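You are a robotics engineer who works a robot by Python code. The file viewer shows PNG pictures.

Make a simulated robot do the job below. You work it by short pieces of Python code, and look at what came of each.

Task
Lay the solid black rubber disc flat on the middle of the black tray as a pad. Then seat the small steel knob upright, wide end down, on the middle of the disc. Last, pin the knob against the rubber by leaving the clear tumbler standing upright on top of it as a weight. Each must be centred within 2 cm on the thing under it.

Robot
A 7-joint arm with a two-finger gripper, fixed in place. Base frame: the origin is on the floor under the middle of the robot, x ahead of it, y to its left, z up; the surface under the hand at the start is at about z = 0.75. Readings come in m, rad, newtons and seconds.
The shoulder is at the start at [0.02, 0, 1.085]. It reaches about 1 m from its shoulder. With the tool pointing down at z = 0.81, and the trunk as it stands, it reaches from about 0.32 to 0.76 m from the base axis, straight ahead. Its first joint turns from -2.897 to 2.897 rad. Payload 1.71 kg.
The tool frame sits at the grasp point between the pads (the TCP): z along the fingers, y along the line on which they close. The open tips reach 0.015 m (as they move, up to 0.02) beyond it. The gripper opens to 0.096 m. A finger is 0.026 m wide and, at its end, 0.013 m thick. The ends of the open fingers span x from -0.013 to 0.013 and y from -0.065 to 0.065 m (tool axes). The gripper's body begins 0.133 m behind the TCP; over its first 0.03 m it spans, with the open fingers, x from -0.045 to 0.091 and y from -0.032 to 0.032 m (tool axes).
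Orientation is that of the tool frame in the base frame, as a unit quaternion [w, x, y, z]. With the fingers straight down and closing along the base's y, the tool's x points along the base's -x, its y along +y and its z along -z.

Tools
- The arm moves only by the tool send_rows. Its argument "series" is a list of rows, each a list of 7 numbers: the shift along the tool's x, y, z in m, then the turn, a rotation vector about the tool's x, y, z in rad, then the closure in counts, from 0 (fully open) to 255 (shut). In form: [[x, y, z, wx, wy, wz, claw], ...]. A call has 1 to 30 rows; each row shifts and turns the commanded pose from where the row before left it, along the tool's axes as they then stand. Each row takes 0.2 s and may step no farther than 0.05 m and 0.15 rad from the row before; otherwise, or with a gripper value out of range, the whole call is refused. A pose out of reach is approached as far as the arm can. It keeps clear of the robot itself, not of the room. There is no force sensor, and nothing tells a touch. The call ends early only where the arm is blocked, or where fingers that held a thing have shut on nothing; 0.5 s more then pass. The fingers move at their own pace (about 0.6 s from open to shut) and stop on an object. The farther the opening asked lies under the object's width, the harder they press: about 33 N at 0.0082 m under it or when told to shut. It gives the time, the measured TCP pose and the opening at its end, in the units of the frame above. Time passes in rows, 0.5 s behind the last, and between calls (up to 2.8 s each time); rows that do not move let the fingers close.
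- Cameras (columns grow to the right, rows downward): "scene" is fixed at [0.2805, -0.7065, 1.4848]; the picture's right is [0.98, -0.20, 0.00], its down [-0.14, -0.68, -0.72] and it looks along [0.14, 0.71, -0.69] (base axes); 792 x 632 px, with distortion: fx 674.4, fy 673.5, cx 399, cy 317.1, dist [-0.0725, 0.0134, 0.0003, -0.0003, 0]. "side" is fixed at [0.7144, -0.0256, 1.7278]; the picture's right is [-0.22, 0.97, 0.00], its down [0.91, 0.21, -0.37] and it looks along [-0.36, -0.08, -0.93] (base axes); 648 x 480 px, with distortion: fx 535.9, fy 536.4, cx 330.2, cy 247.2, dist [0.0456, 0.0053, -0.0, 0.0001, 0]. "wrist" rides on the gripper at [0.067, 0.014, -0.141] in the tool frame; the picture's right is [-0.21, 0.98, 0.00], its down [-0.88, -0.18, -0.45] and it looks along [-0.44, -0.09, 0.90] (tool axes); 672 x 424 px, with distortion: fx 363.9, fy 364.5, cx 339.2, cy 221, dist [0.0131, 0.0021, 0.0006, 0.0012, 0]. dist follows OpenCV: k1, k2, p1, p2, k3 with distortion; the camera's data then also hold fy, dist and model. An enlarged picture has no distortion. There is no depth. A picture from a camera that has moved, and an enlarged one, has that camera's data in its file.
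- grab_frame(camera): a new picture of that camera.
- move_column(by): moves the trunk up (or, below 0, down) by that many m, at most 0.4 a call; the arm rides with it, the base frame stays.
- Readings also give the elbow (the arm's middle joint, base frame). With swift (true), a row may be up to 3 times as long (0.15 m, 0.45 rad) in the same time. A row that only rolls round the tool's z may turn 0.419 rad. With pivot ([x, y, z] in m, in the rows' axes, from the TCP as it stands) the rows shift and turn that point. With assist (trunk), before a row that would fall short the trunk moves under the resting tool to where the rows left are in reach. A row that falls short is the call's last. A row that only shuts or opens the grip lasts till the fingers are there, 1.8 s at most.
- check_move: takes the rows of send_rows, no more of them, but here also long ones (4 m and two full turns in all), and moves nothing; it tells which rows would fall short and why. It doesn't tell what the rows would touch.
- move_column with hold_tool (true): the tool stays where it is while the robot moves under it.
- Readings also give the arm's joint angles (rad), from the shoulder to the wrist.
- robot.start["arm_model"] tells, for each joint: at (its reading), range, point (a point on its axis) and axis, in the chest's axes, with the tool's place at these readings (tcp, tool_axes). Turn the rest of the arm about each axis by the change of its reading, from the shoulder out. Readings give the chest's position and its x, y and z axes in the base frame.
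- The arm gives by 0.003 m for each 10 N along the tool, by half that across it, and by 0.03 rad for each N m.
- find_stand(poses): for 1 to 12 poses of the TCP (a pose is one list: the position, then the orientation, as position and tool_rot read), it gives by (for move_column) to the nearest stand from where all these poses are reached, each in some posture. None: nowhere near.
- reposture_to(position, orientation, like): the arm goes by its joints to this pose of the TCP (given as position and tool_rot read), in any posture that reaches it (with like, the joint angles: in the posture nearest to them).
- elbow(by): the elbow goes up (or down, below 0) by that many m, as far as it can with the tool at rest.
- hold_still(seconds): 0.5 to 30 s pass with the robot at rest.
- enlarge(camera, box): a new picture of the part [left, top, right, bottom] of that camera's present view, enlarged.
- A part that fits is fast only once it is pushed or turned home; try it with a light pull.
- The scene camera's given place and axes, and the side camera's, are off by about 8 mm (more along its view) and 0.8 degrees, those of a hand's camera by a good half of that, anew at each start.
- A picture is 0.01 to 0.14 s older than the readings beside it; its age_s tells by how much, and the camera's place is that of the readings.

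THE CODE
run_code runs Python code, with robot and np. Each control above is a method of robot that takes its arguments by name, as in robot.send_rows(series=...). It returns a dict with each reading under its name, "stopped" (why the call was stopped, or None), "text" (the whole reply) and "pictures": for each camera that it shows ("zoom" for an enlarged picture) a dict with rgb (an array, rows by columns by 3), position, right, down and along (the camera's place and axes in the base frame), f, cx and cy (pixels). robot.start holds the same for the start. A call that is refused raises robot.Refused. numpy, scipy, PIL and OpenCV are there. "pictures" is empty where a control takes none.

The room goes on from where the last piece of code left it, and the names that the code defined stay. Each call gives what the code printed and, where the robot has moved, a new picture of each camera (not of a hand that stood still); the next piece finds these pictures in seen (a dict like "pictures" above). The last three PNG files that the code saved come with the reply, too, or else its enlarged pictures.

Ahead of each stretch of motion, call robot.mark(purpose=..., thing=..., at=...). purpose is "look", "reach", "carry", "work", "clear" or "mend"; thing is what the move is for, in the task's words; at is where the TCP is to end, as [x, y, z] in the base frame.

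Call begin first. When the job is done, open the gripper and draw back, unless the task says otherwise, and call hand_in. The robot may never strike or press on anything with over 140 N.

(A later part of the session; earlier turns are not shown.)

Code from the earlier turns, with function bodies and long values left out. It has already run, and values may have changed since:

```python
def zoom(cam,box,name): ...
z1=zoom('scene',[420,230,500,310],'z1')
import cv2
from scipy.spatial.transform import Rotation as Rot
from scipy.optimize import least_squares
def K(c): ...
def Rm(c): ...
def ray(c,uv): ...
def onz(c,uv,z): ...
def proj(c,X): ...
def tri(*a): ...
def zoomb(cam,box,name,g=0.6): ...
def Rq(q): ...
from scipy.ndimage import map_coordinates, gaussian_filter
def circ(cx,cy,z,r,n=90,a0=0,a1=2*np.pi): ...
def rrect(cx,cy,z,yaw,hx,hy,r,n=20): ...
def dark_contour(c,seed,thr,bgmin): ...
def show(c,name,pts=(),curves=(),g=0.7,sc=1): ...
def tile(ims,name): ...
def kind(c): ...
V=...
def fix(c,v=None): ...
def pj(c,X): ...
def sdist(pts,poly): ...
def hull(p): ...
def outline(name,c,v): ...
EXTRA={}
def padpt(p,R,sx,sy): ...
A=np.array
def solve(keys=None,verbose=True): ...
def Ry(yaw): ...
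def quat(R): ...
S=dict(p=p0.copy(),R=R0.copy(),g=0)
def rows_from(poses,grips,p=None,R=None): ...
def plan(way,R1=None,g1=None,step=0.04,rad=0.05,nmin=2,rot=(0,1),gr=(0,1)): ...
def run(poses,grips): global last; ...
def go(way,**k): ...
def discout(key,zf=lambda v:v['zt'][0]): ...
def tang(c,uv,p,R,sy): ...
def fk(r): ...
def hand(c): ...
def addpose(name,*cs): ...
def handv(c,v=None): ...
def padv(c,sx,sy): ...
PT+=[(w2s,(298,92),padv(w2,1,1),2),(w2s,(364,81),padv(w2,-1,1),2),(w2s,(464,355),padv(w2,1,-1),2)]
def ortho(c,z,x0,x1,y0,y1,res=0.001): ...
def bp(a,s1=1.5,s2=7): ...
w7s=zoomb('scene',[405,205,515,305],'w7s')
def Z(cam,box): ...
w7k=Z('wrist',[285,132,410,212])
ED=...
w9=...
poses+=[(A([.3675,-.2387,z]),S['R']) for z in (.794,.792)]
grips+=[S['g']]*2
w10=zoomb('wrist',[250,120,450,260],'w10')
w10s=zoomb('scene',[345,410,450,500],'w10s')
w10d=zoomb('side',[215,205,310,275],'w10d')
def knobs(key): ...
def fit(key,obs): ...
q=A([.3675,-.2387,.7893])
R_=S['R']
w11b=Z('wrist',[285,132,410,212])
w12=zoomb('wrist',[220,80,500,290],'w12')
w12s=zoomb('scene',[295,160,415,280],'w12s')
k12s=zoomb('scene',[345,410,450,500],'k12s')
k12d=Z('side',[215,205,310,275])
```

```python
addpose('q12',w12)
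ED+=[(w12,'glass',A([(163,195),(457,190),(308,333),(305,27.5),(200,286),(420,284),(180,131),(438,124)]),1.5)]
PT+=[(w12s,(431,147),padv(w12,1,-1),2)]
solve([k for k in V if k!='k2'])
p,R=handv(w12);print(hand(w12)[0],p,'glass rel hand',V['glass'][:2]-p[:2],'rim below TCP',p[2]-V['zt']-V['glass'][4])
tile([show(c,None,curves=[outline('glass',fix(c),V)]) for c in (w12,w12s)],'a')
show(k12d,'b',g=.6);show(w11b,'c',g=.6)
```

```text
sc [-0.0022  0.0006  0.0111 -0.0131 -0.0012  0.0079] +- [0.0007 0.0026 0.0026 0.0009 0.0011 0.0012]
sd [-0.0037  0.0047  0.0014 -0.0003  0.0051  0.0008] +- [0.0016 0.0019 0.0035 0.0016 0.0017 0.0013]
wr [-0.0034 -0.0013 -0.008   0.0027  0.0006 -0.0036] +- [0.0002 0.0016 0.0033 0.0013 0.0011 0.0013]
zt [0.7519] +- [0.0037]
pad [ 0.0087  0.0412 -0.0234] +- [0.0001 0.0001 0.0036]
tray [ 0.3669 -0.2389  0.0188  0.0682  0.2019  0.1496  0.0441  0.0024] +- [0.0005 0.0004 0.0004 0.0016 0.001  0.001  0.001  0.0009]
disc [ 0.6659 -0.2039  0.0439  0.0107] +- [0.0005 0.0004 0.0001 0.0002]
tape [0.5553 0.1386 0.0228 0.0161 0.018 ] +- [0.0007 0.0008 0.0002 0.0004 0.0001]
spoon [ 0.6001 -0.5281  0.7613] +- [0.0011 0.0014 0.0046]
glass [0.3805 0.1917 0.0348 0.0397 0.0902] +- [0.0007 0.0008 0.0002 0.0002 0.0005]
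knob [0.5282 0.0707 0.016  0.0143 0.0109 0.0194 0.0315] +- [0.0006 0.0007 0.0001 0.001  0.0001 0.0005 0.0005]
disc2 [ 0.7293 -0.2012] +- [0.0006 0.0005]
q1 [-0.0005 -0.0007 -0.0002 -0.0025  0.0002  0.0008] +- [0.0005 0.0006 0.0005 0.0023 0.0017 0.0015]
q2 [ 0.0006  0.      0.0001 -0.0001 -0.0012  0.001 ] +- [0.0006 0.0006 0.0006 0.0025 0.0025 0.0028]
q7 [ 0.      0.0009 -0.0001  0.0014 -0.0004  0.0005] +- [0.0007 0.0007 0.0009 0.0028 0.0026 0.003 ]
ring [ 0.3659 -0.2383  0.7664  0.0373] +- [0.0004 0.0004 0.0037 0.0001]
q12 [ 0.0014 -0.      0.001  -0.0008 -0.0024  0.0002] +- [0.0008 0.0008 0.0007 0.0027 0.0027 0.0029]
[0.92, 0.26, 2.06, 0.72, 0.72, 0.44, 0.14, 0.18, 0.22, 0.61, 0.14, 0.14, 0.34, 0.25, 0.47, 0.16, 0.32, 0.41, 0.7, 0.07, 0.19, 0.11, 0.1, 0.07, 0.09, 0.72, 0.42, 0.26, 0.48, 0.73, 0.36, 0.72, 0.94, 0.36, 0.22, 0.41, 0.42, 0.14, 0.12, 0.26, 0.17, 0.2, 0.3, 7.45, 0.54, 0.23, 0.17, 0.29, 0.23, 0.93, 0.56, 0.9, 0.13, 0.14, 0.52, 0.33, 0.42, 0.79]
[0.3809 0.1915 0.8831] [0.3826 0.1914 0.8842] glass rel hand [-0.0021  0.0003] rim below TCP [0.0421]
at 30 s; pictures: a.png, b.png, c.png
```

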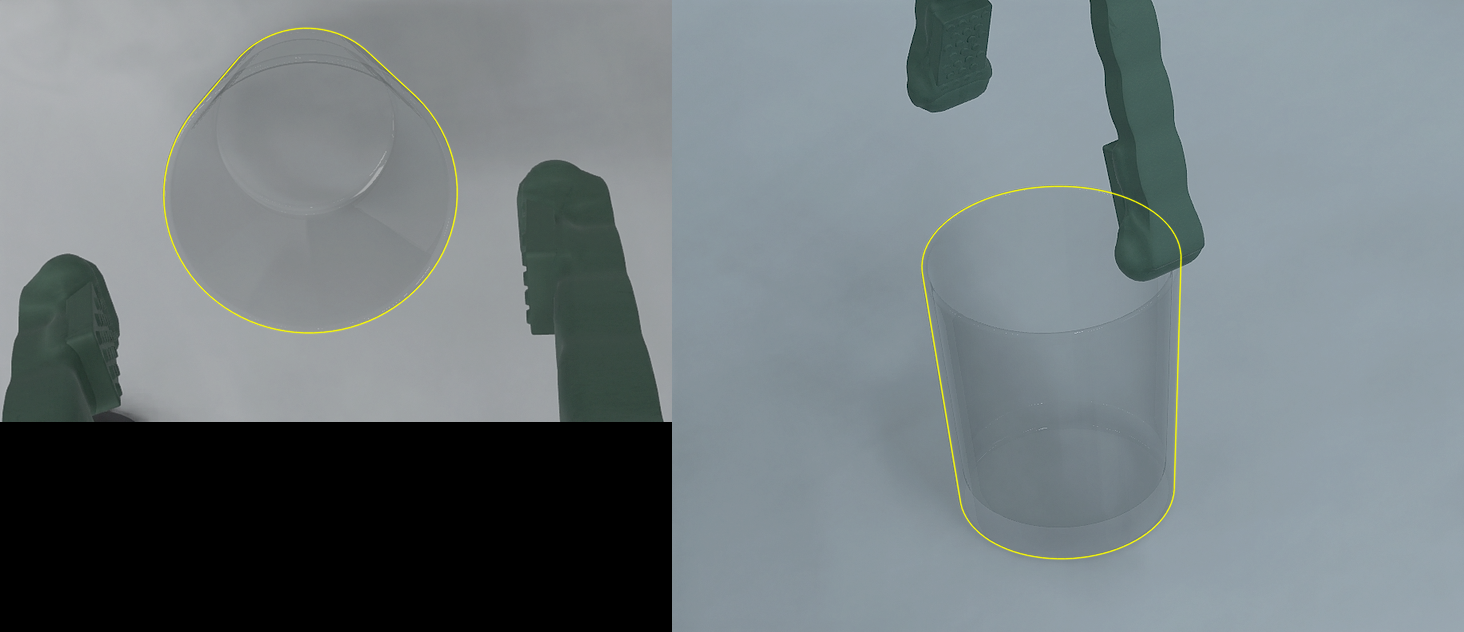

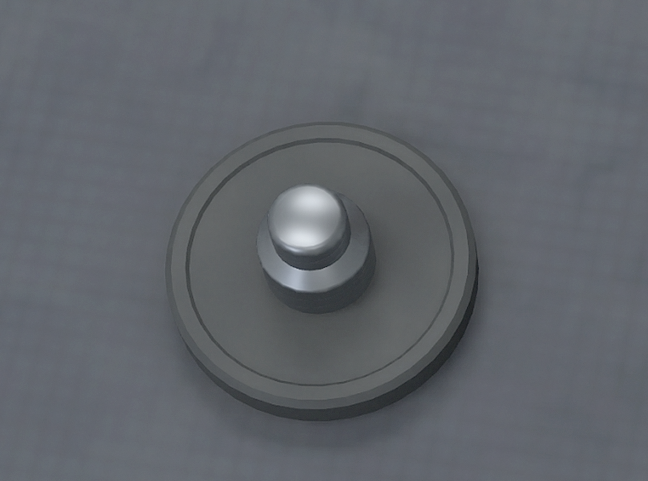

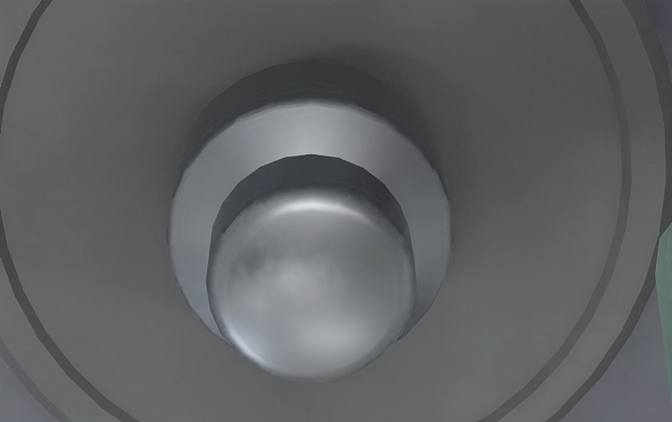

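```python
fit('k2',[(k12s,'k2t',[(389,198),(324,252),(450,252),(387,338)]),(k12s,'k2b',[(297,308),(478,305),(387,429)]),(k12d,'k2t',[(308,184),(267,220),(351,228),(311,270)]),(k12d,'k2b',[(318,313),(256,243)])])
robot.mark(purpose='reach',thing='clear tumbler',at=[0.3812,0.1927,0.834])
r13=go([[.3812,.1927,.834]],step=0.018)
w13=zoomb('wrist',[190,100,520,340],'w13')
w13s=zoomb('scene',[295,160,415,280],'w13s')
print(hand(w13))
tile([show(c,None,curves=[outline('glass',fix(c),V)]) for c in (w13,w13s)],'a')
```

```text
k2 [ 0.3662 -0.2383  0.7675] rms 0.87
time: 31.7
position: [0.379, 0.1932, 0.8333]
tool_rot: [-0.001, -0.225, 0.974, 0.002]
grip_width: 0.0957
joint angles: [-0.44, 0.565, 0.089, 2.251, -0.171, 0.314, 0.227]
elbow: [0.2415, 0.1095, 1.4032]
joints allow a turn about the tool's z of: [4.014, -4.189]
trunk travel left (down, up): [-0.163, 0.222]
chest position: [0.0186, -0.0011, 1.0844]
chest axes: [[0.9999, 0.0, -0.0166], [0.0, 1.0, 0.0], [0.0166, 0.0, 0.9999]]
stopped None err [-0.0022  0.0005 -0.0007] [0.0035 0.0028 0.004 ]
(array([0.3778, 0.1922, 0.8357]), array([[-0.9004, -0.4351, -0.0022],
       [-0.4351,  0.9004,  0.0041],
       [ 0.0002,  0.0046, -1.    ]]))
at 32 s; pictures: scene, wrist, side, w13.png, w13s.png, a.png
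```

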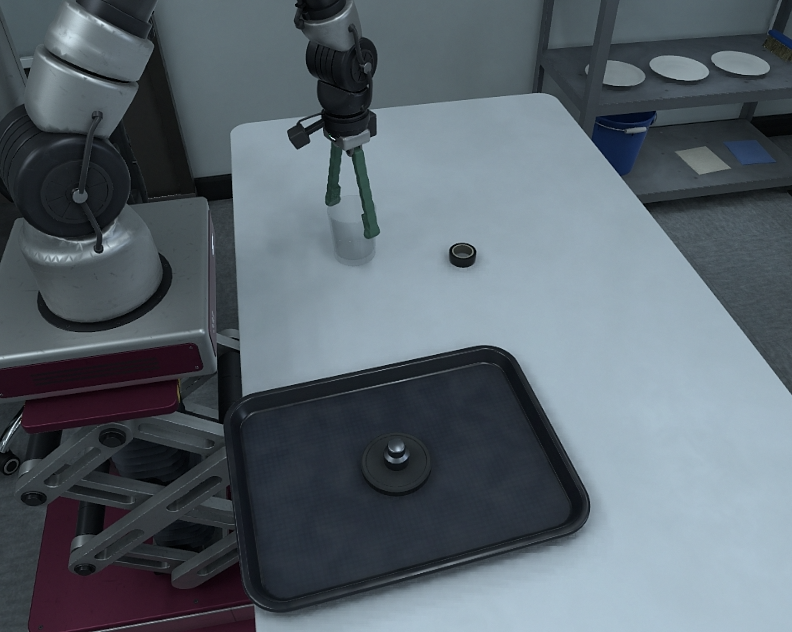

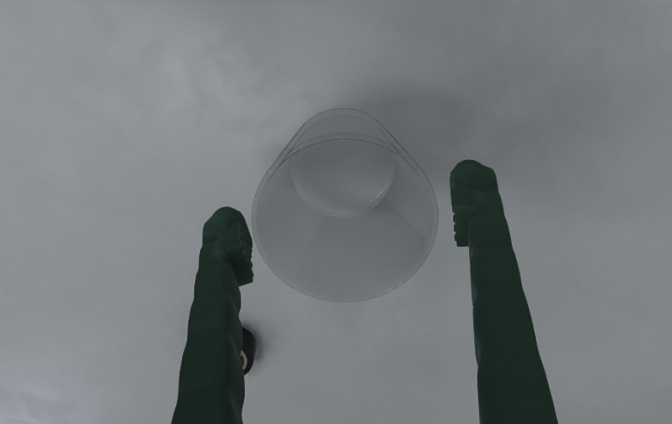

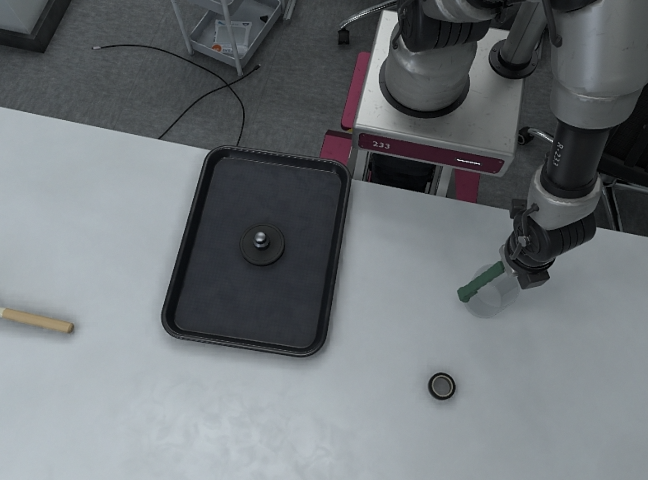

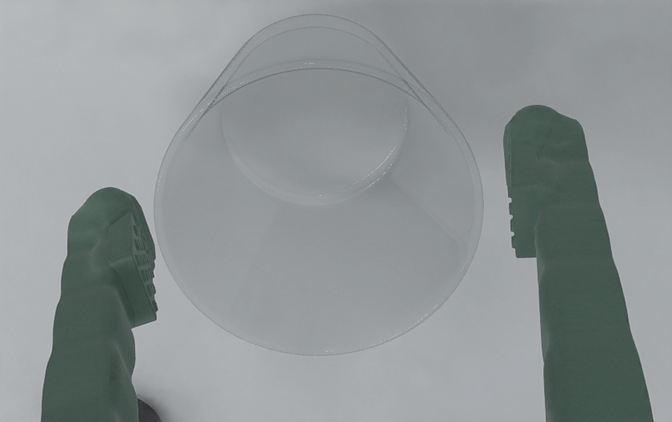

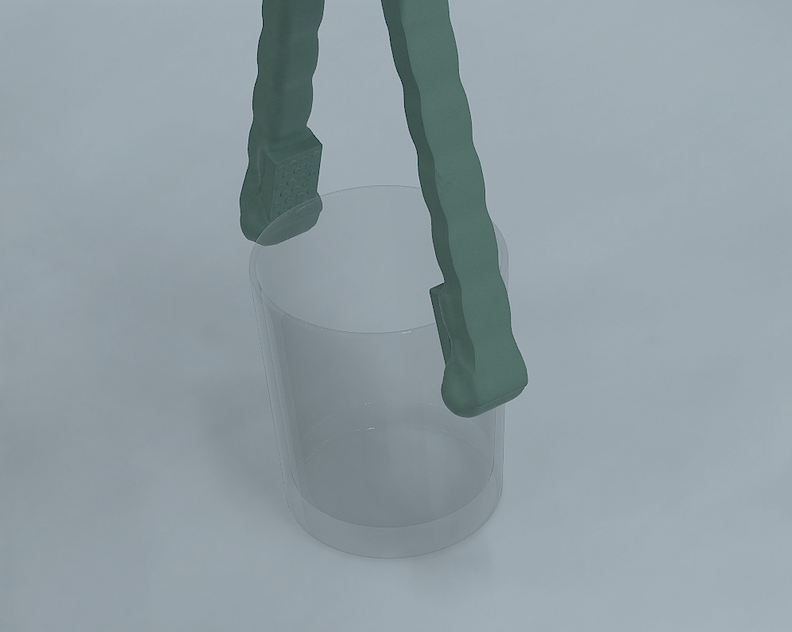

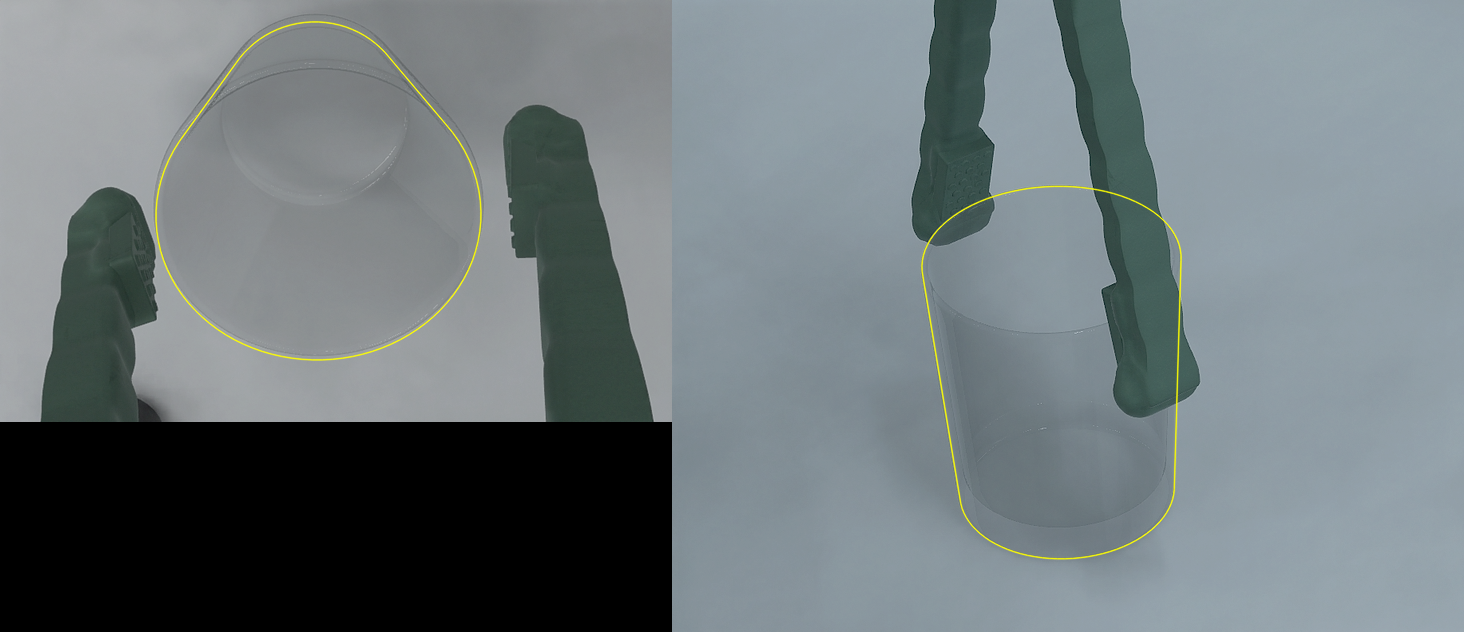

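```python
r14=run([(S['p'],S['R'])]*4,[22,40,58,78])
w14=zoomb('wrist',[190,100,520,340],'w14');print(hand(w14))
if 0.072<r14['grip_width']<0.09:
    robot.mark(purpose='carry',thing='clear tumbler',at=[0.3675,-0.2385,0.881])
    r15=go([[.3812,.1927,.885],[.3805,.172,.905]],step=0.02,rad=0.02)
    w15=zoomb('wrist',[190,100,520,340],'w15')
    w15s=zoomb('scene',[295,135,415,255],'w15s')
```

```text
time: 32.8
position: [0.3789, 0.1928, 0.8337]
tool_rot: [-0.001, -0.222, 0.975, 0.002]
grip_width: 0.0848
joint angles: [-0.431, 0.565, 0.096, 2.251, -0.169, 0.318, 0.223]
elbow: [0.2451, 0.1085, 1.404]
joints allow a turn about the tool's z of: [4.014, -4.189]
trunk travel left (down, up): [-0.163, 0.222]
chest position: [0.0184, -0.0011, 1.0845]
chest axes: [[0.9999, 0.0, -0.0164], [0.0, 1.0, 0.0], [0.0164, 0.0, 0.9999]]
stopped None err [-0.0023  0.0001 -0.0003] [ 0.0035  0.0028 -0.0022]
(array([0.3789, 0.1928, 0.8349]), array([[-0.9003, -0.4353, -0.0048],
       [-0.4353,  0.9003,  0.0041],
       [ 0.0025,  0.0058, -1.    ]]))
time: 34.5
position: [0.3788, 0.173, 0.9055]
tool_rot: [-0.001, -0.222, 0.975, 0.002]
grip_width: 0.0848
joint angles: [-0.33, 0.38, 0.159, 2.262, -0.127, 0.496, 0.141]
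elbow: [0.1936, 0.0624, 1.4457]
joints allow a turn about the tool's z of: [4.189, -4.189]
trunk travel left (down, up): [-0.163, 0.222]
chest position: [0.0187, -0.0009, 1.0844]
chest axes: [[0.9999, 0.0, -0.0167], [0.0, 1.0, -0.0002], [0.0167, 0.0002, 0.9999]]
stopped None err [-0.0017  0.001   0.0005] [ 0.0035  0.0028 -0.0022]
at 35 s; pictures: scene, wrist, side, w14.png, w15.png, w15s.png
```

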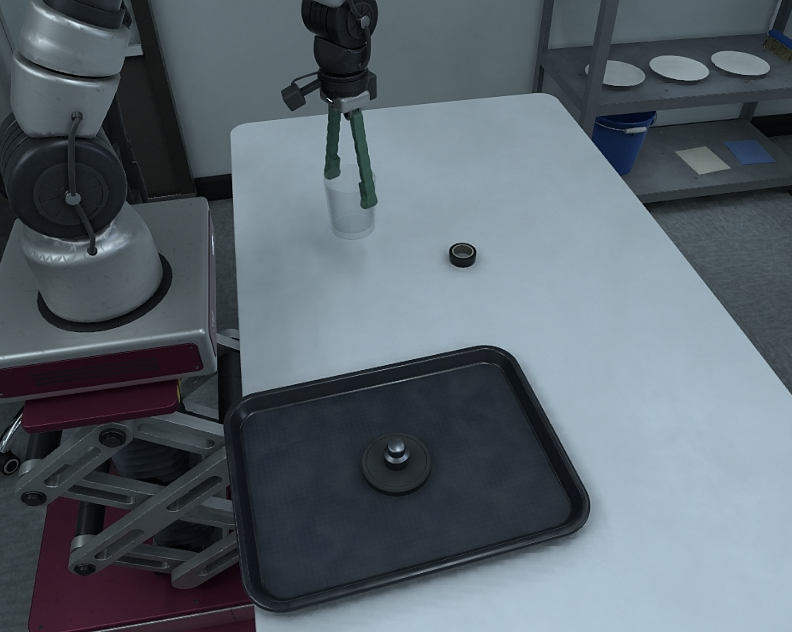

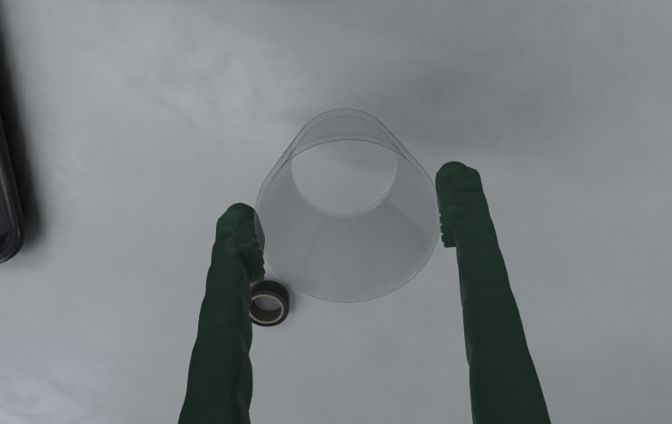

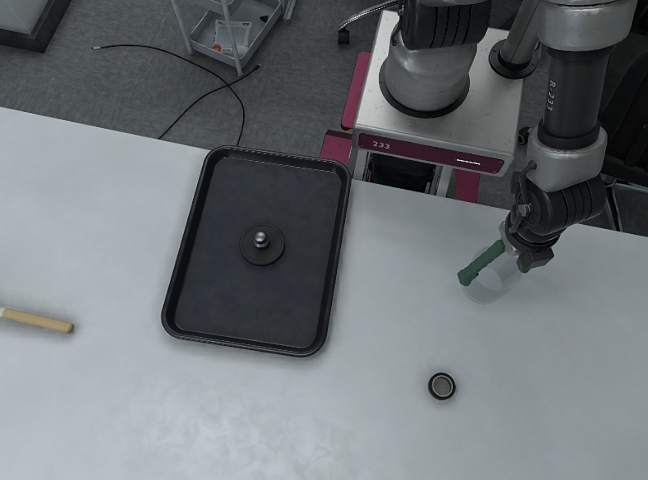

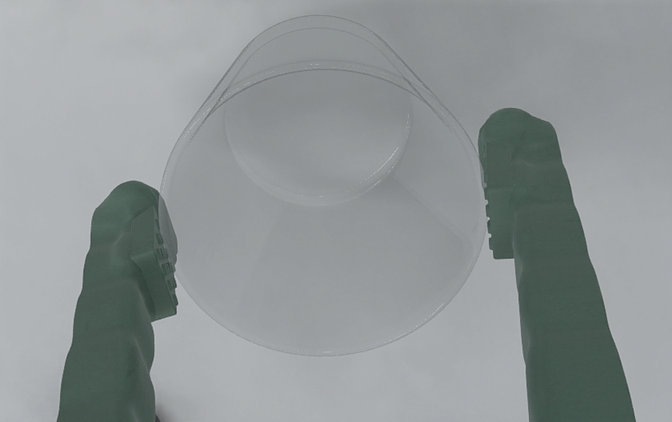

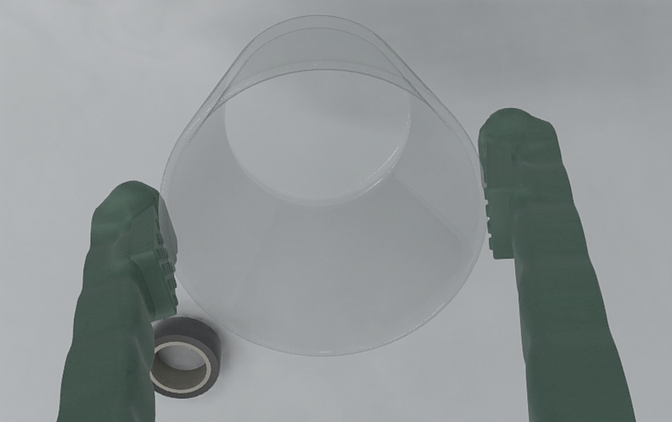

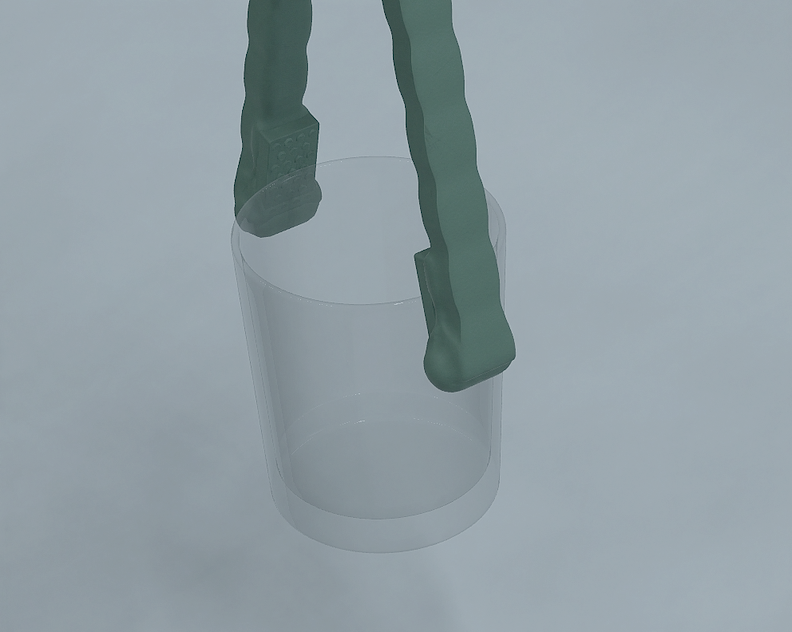

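```python
robot.mark(purpose='carry',thing='clear tumbler',at=[0.3675,-0.2385,0.881])
r16=go([[.40,-.03,.925],[.3675,-.2385,.925],[.3675,-.2385,.889]],step=0.032,rad=0.08)
w16=zoomb('wrist',[190,100,520,340],'w16')
w16s=zoomb('scene',[320,335,470,500],'w16s')
w16d=zoomb('side',[200,185,310,275],'w16d')
print(hand(w16))
```

```text
time: 38.2
position: [0.3678, -0.2377, 0.8884]
tool_rot: [0.0, -0.222, 0.975, -0.002]
grip_width: 0.0848
joint angles: [0.707, 0.45, 0.099, 2.197, -0.077, 0.482, -1.0]
elbow: [0.182, -0.1303, 1.4353]
joints allow a turn about the tool's z of: [5.061, -2.967]
trunk travel left (down, up): [-0.163, 0.222]
chest position: [0.0188, -0.0014, 1.0844]
chest axes: [[0.9999, 0.0, -0.0168], [0.0, 1.0, 0.0003], [0.0168, -0.0003, 0.9999]]
stopped None err [ 0.0003  0.0008 -0.0006] [-0.0039 -0.0009 -0.0022]
(array([ 0.3657, -0.2378,  0.8907]), array([[-0.9012, -0.4334,  0.0006],
       [-0.4334,  0.9012, -0.0044],
       [ 0.0014, -0.0042, -1.    ]]))
at 38 s; pictures: scene, wrist, side, w16.png, w16s.png, w16d.png
```

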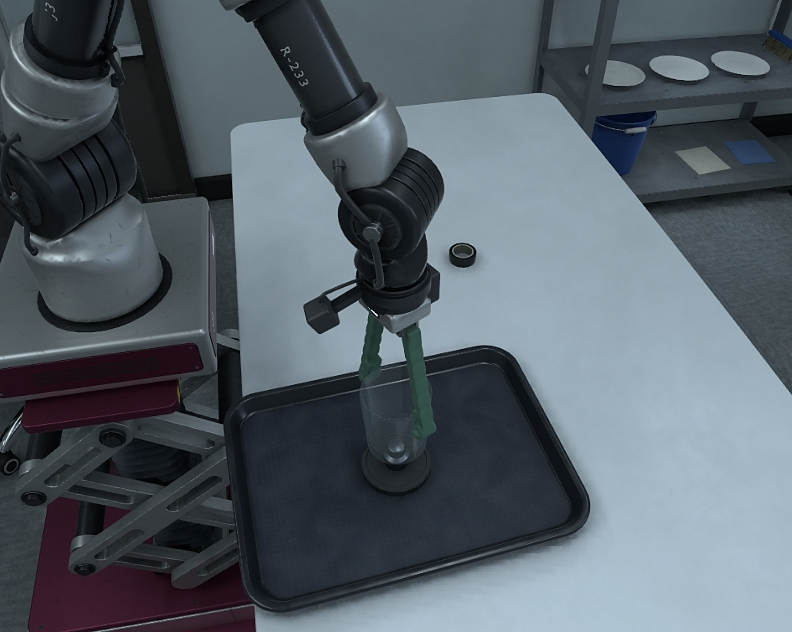

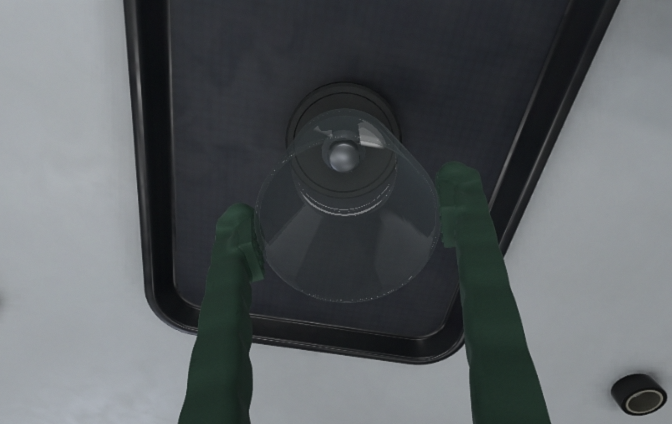

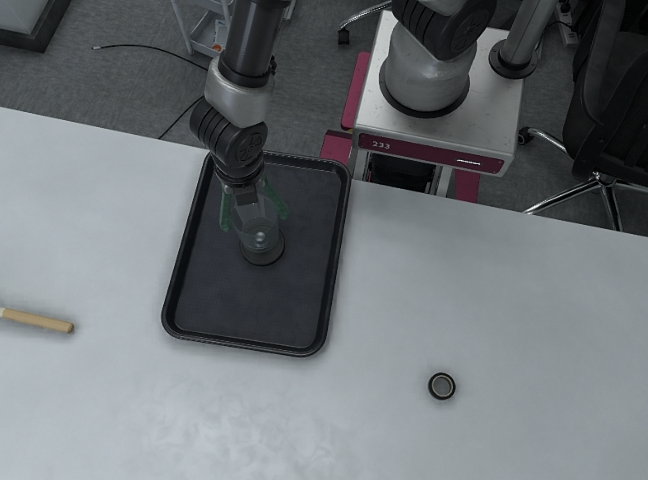

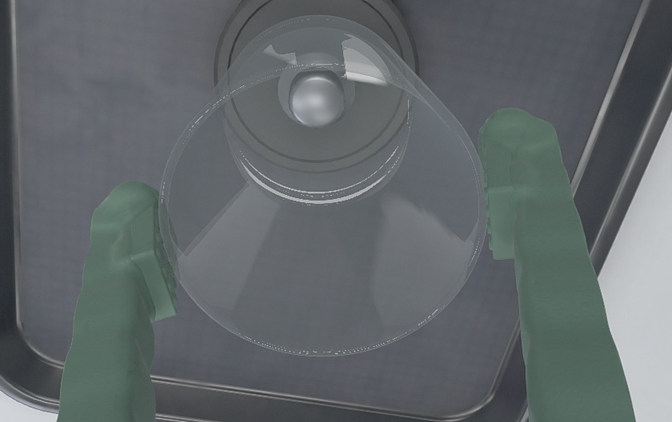

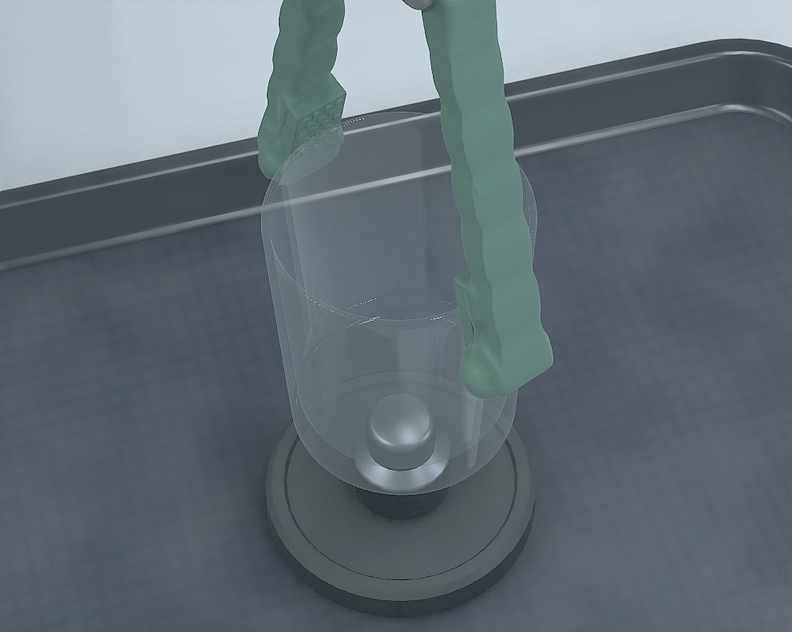

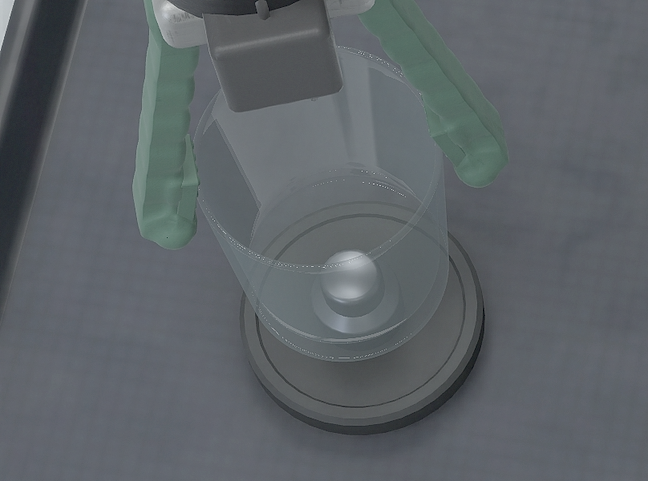

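```python
def gcirc(v,top):
    d=v['glass'];g=v['g2'];Q=Rot.from_rotvec([g[3],g[4],0]).as_matrix()
    return (circ(0,0,d[4],d[3]) if top else circ(0,0,0,d[2]))@Q.T+g[:3]
EXTRA['g2']=lambda c,v:hull(pj(c,np.vstack([gcirc(v,0),gcirc(v,1)])))
EXTRA['g2r']=lambda c,v:pj(c,gcirc(v,1))
V['g2']=A([.3665,-.2385,.807,0,0])
fit('g2',[(w16s,'g2',[(261,216),(538,215),(395,111.5),(403,495),(292,405),(517,405),(278,320),(330,472),(480,470)]),(w16d,'g2',[(345,362),(449,255),(196,160),(445,150),(235,275),(350,46)]),(w16d,'g2r',[(318,273)]),(w16s,'g2r',[(400,324)])])
def edges(c,name,n=120,w=5):
    cu=outline(name,fix(c),V);cl=np.vstack([cu,cu[:1]]);s=np.r_[0,np.cumsum(np.linalg.norm(np.diff(cl,axis=0),axis=1))]
    u=np.linspace(0,s[-1],n,endpoint=False);p=np.c_[np.interp(u,s,cl[:,0]),np.interp(u,s,cl[:,1])]
    T=np.roll(p,-1,0)-np.roll(p,1,0);T/=np.linalg.norm(T,axis=1)[:,None];N=np.c_[T[:,1],-T[:,0]];N*=np.sign(((p-p.mean(0))*N).sum(1))[:,None]
    g=gaussian_filter(c['rgb'].astype(float).mean(2),.6);out=[];k=np.arange(-w,w+.01,.25)
    for a,t,nn in zip(p,T,N):
        q=a+k[:,None,None]*nn+np.arange(-3,4)[None,:,None]*t
        v=map_coordinates(g,[q[...,1],q[...,0]],order=1,mode='nearest').mean(1);d=-np.gradient(gaussian_filter(v,2))*4;i=d.argmax()
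        if d[i]>2.5 and 2<i<len(k)-3: out.append(a+k[i]*nn)
    return A(out)
obs=[(c,'g2',edges(c,'g2',w=3.5)) for c in (w16s,w16d)]
fit('g2',obs)
ktop=V['k2']+[0,0,V['knob'][6]];print('knob top',ktop,'glass base - knob top',V['g2'][:3]-ktop)
tile([show(c,None,pts=e,curves=[outline(n,fix(c),V) for n in('k2t',)],g=.6) for c,_,e in obs],'a')
# hand camera: where the knob's axis meets the base plane, against the base's centre
k2=V['k2'].copy();g2v=V['g2'].copy()
cw=fix(w16)
a=onz(cw,(317,98.5),k2[2]+.0255)
fit('g2',[(w16,'g2',[(160,205),(488,205),(322,356),(318,15),(200,304),(447,304),(250,46),(385,44)])])
print('hand camera: glass base - knob',V['g2'][:2]-a[:2]);V['g2']=g2v
```

```text
g2 [ 0.3678 -0.2378  0.8085 -0.0198 -0.0064] rms 1.16
g2 [ 0.3673 -0.2377  0.8089 -0.0107 -0.0031] rms 1.09
knob top [ 0.3662 -0.2383  0.799 ] glass base - knob top [0.0011 0.0006 0.01  ]
g2 [ 0.3667 -0.238   0.8075 -0.0068 -0.0063] rms 0.81
hand camera: glass base - knob [0.0014 0.0007]
at 38 s; pictures: a.png
```

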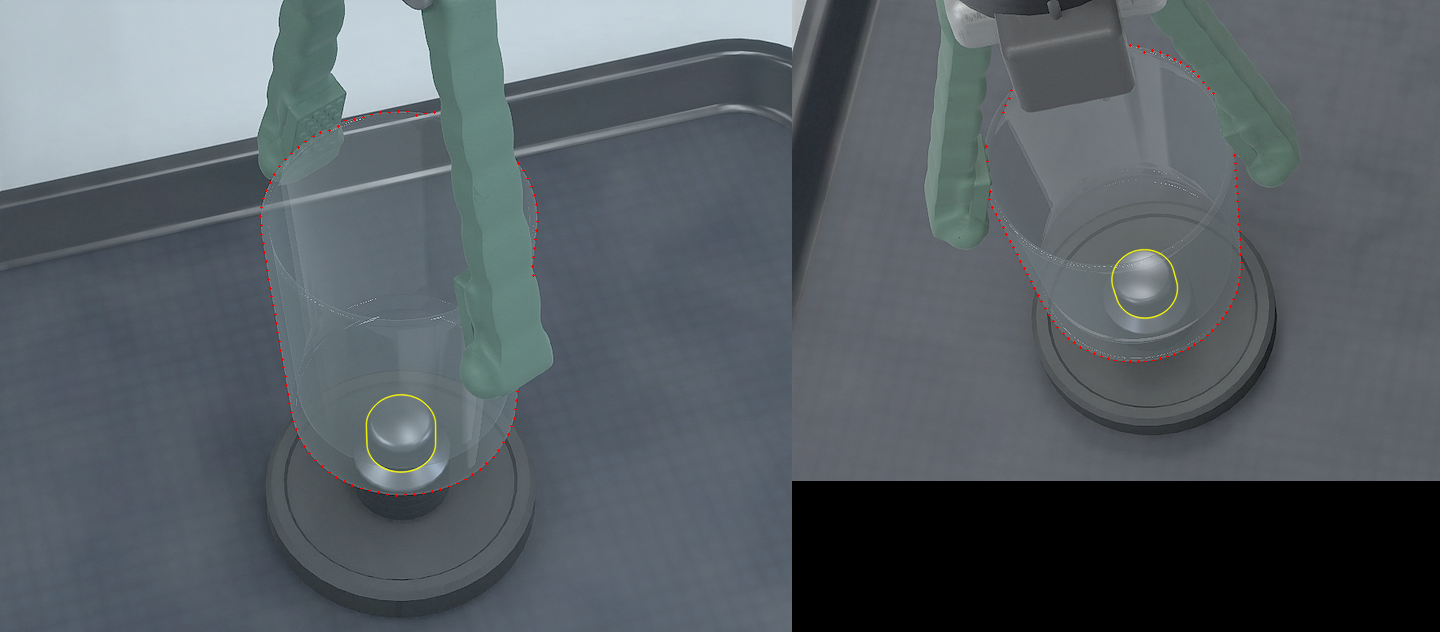

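```python
R_=S['R']
r17=run([(A(p),R_) for p in ([.3671,-.2388,.886],[.3667,-.2391,.883],[.3666,-.2392,.881],[.3666,-.2392,.8797])],[78]*4)
w17=zoomb('wrist',[190,100,520,340],'w17')
w17s=Z('scene',[320,335,470,500]);w17d=Z('side',[200,185,310,275])
V['g2']=g2v+[-.001,-.0007,-.009,0,0]
for w in (6,3.5):
    obs=[(c,'g2',edges(c,'g2',w=w)) for c in (w17s,w17d)];fit('g2',obs)
print('glass base - knob top',V['g2'][:3]-ktop,hand(w17))
tile([show(c,None,pts=e,curves=[outline(n,fix(c),V) for n in('k2t',)],g=.6) for c,_,e in obs],'a')
```

```text
time: 39.2
position: [0.3657, -0.2388, 0.8832]
tool_rot: [0.001, -0.222, 0.975, -0.002]
grip_width: 0.0848
joint angles: [0.716, 0.463, 0.101, 2.201, -0.079, 0.463, -1.005]
elbow: [0.1856, -0.1368, 1.4256]
joints allow a turn about the tool's z of: [5.061, -2.967]
trunk travel left (down, up): [-0.163, 0.222]
chest position: [0.0184, -0.0009, 1.0845]
chest axes: [[0.9999, 0.0, -0.0164], [0.0, 1.0, -0.0002], [0.0164, 0.0002, 0.9999]]
stopped None err [-0.0009  0.0004  0.0035] [-0.0035 -0.0028 -0.0022]
g2 [ 0.3664 -0.2388  0.8023 -0.0081 -0.0068] rms 1.51
g2 [ 0.3664 -0.2388  0.8023 -0.0062 -0.0076] rms 0.83
glass base - knob top [ 0.0002 -0.0005  0.0034] (array([ 0.3642, -0.2381,  0.8848]), array([[-0.9009, -0.434 ,  0.0038],
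       [-0.434 ,  0.9009, -0.0026],
       [-0.0023, -0.0039, -1.    ]]))
at 39 s; pictures: scene, wrist, side, w17.png, a.png
```

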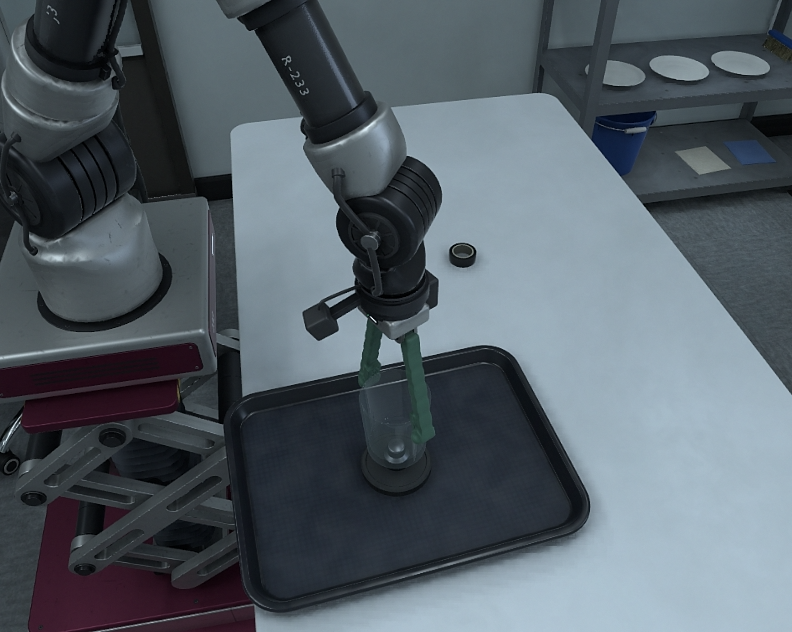

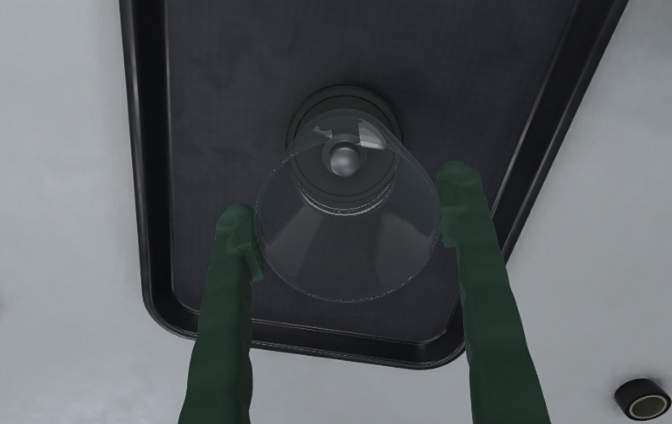

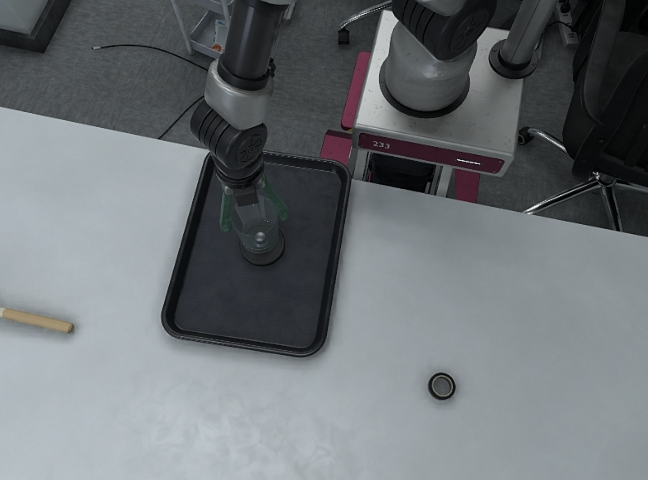

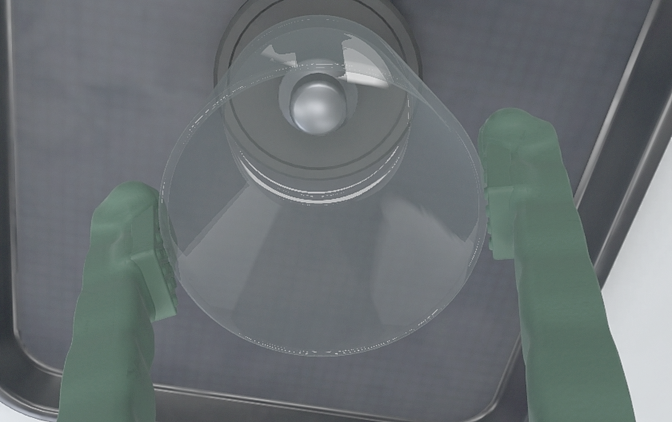

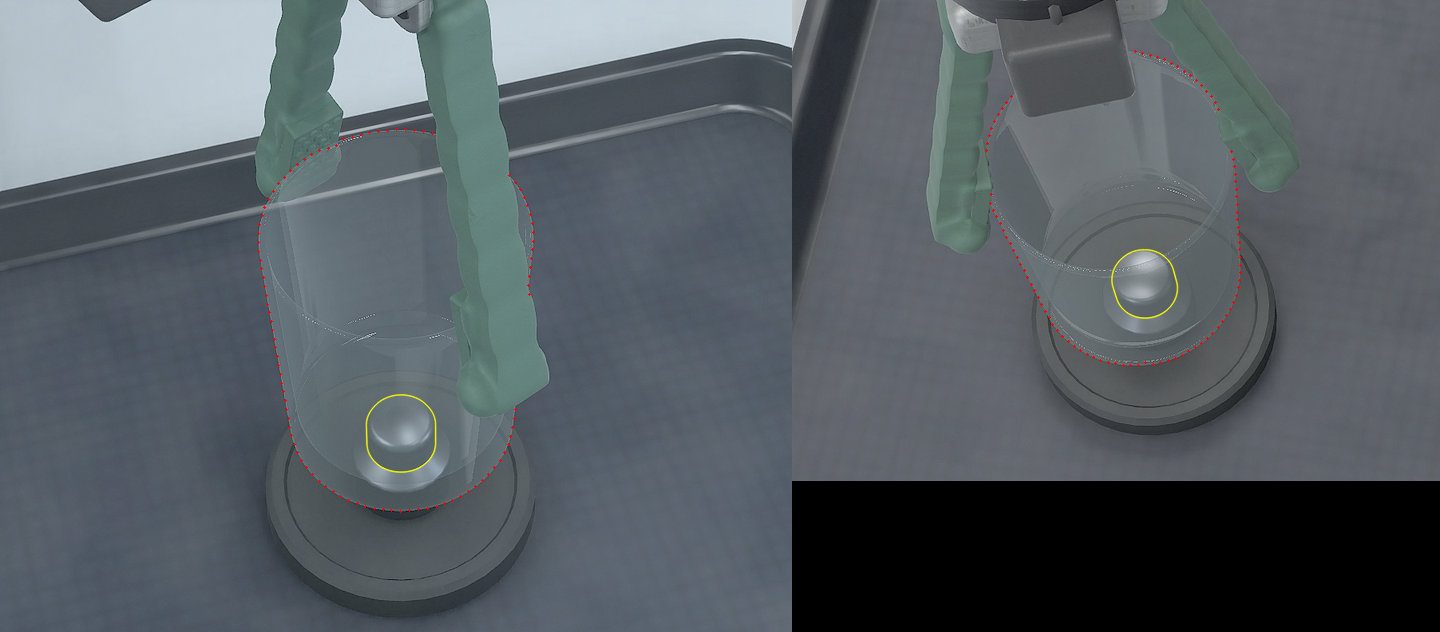

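```python
w18=Z('wrist',[290,120,400,190]);w18s=Z('scene',[320,335,470,500]);w18d=Z('side',[200,185,310,275]);print(hand(w18))
for w in (8,3.5):
    obs=[(c,'g2',edges(c,'g2',w=w)) for c in (w18s,w18d)];fit('g2',obs)
print(V['g2'][:3]-ktop)
def crop(c,base,half=0.02,n=620,mark=True):
    cc=fix(c);X=A(base)+[0,0,.024];uv=pj(cc,X);h=half*c['f']/((X-cc['position'])@cc['along'])
    s=n/(2*h);M=A([[s,0,n/2-s*uv[0]],[0,s,n/2-s*uv[1]]])
    im=cv2.warpAffine(c['rgb'],M,(n,n),flags=cv2.INTER_CUBIC).astype(float);lo,hi=np.percentile(im,[.5,99.8]);im=(255*np.clip((im-lo)/(hi-lo),0,1)**.8).astype(np.uint8)
    if mark:
        for z,col in((.0315,(255,0,0)),(.035,(0,255,0))):
            q=M@np.r_[pj(cc,A(base)+[0,0,z]),1];cv2.circle(im,(int(q[0]),int(q[1])),2,col,-1)
    return im
kb=np.r_[V['knob'][:2],V['zt']]
tile([crop(z1,kb),crop(w7k,kb),crop(k12s,k2)],'a')
tile([crop(w7s,kb),crop(w11b,k2),crop(k12d,k2)],'b')
```

```text
(array([ 0.3642, -0.2381,  0.8848]), array([[-0.9009, -0.434 ,  0.0038],
       [-0.434 ,  0.9009, -0.0026],
       [-0.0023, -0.0039, -1.    ]]))
g2 [ 0.3664 -0.2388  0.8024 -0.006  -0.0071] rms 2.19
g2 [ 0.3664 -0.2387  0.8023 -0.0055 -0.0074] rms 0.81
[ 0.0002 -0.0004  0.0034]
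at 39 s; pictures: a.png, b.png
```

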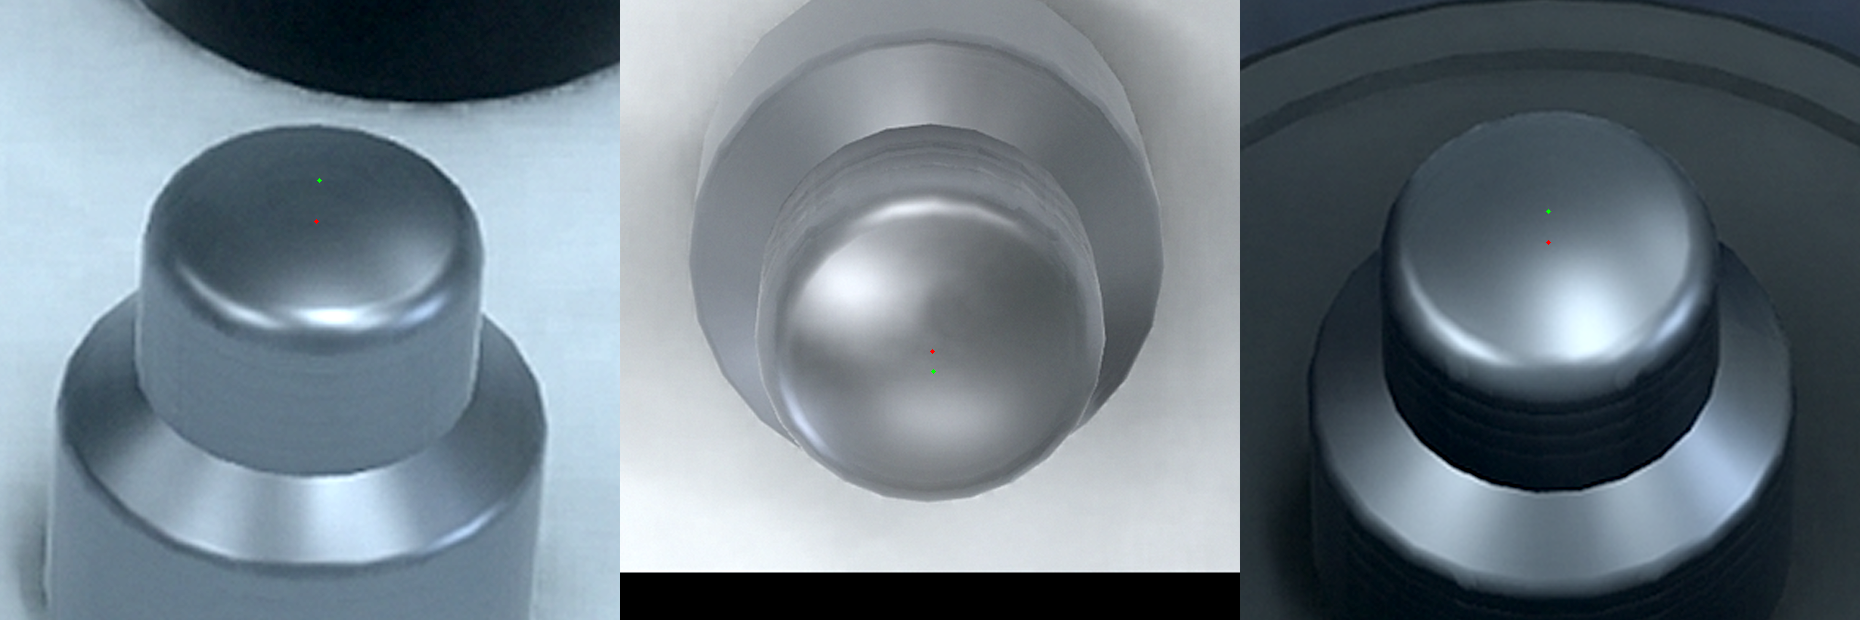

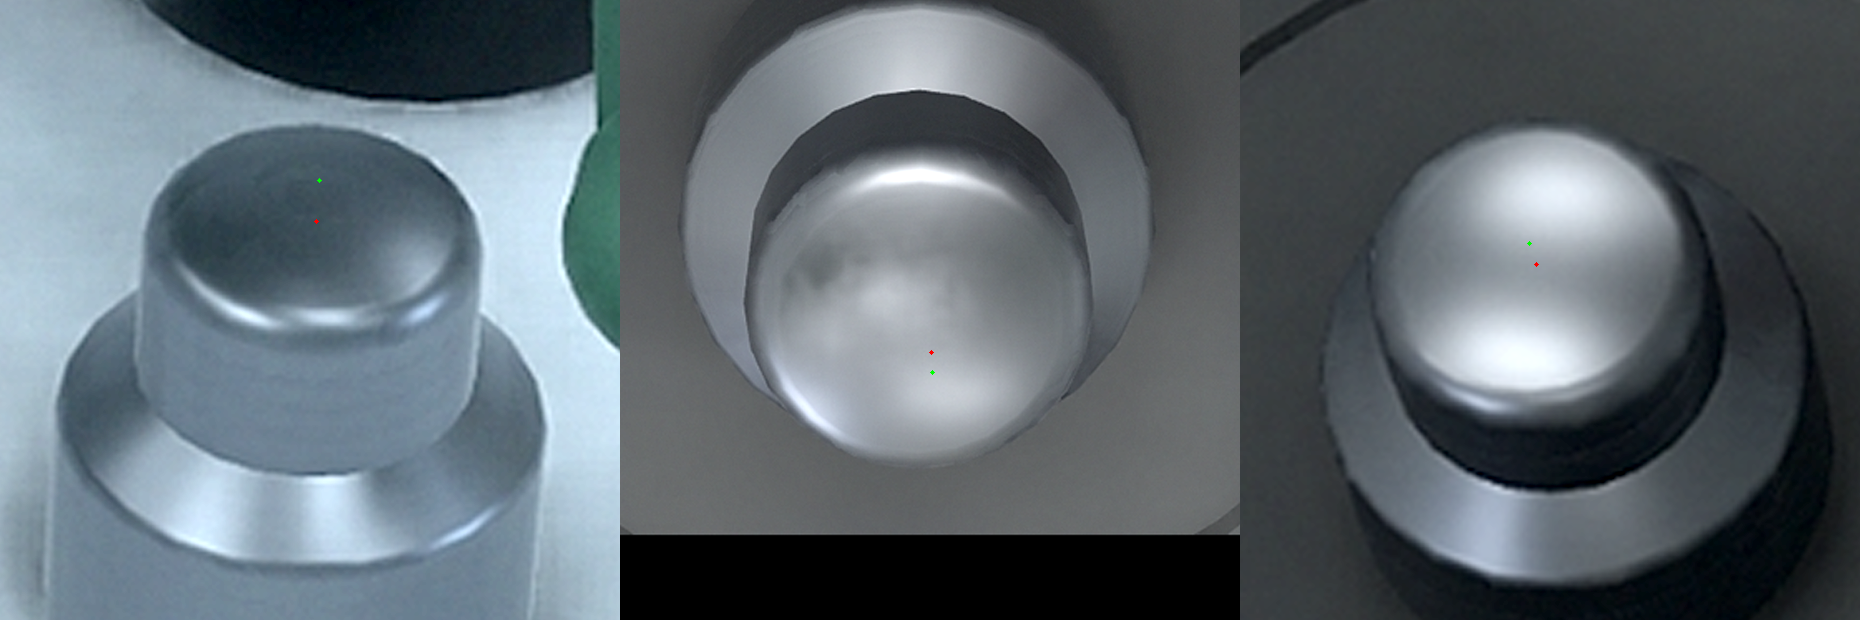

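```python
r18=robot.hold_still(seconds=0.5);print(r18['text'])
def measure():
    global obs
    a=Z('scene',[320,335,470,500]);b=Z('side',[200,185,310,275])
    for w in (8,5,3.5):
        obs=[(c,'g2',edges(c,'g2',w=w)) for c in (a,b)];fit('g2',obs)
    print('glass base - knob top',V['g2'][:3]-ktop)
    tile([show(c,None,pts=e,curves=[outline(n,fix(c),V) for n in('k2t',)],g=.6) for c,_,e in obs],'a')
measure()
w18=zoomb('wrist',[190,100,520,340],'w18');print(hand(w18))
```

```text
time: 39.7
position: [0.3656, -0.2389, 0.8833]
tool_rot: [0.002, -0.222, 0.975, -0.002]
grip_width: 0.0848
joint angles: [0.717, 0.463, 0.101, 2.201, -0.077, 0.463, -1.005]
elbow: [0.1833, -0.1379, 1.4262]
trunk travel left (down, up): [-0.163, 0.222]
chest position: [0.0184, -0.0009, 1.0845]
chest axes: [[0.9999, 0.0, -0.0163], [0.0, 1.0, -0.0002], [0.0163, 0.0002, 0.9999]]
g2 [ 0.3663 -0.239   0.8023 -0.006  -0.0084] rms 2.26
g2 [ 0.3663 -0.239   0.8023 -0.0058 -0.0081] rms 0.97
g2 [ 0.3663 -0.239   0.8023 -0.0054 -0.0084] rms 0.86
glass base - knob top [ 0.0001 -0.0007  0.0033]
(array([ 0.3641, -0.2383,  0.8848]), array([[-0.901 , -0.4338,  0.0043],
       [-0.4338,  0.901 , -0.0022],
       [-0.0029, -0.0039, -1.    ]]))
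at 40 s; pictures: scene, wrist, side, a.png, w18.png
```

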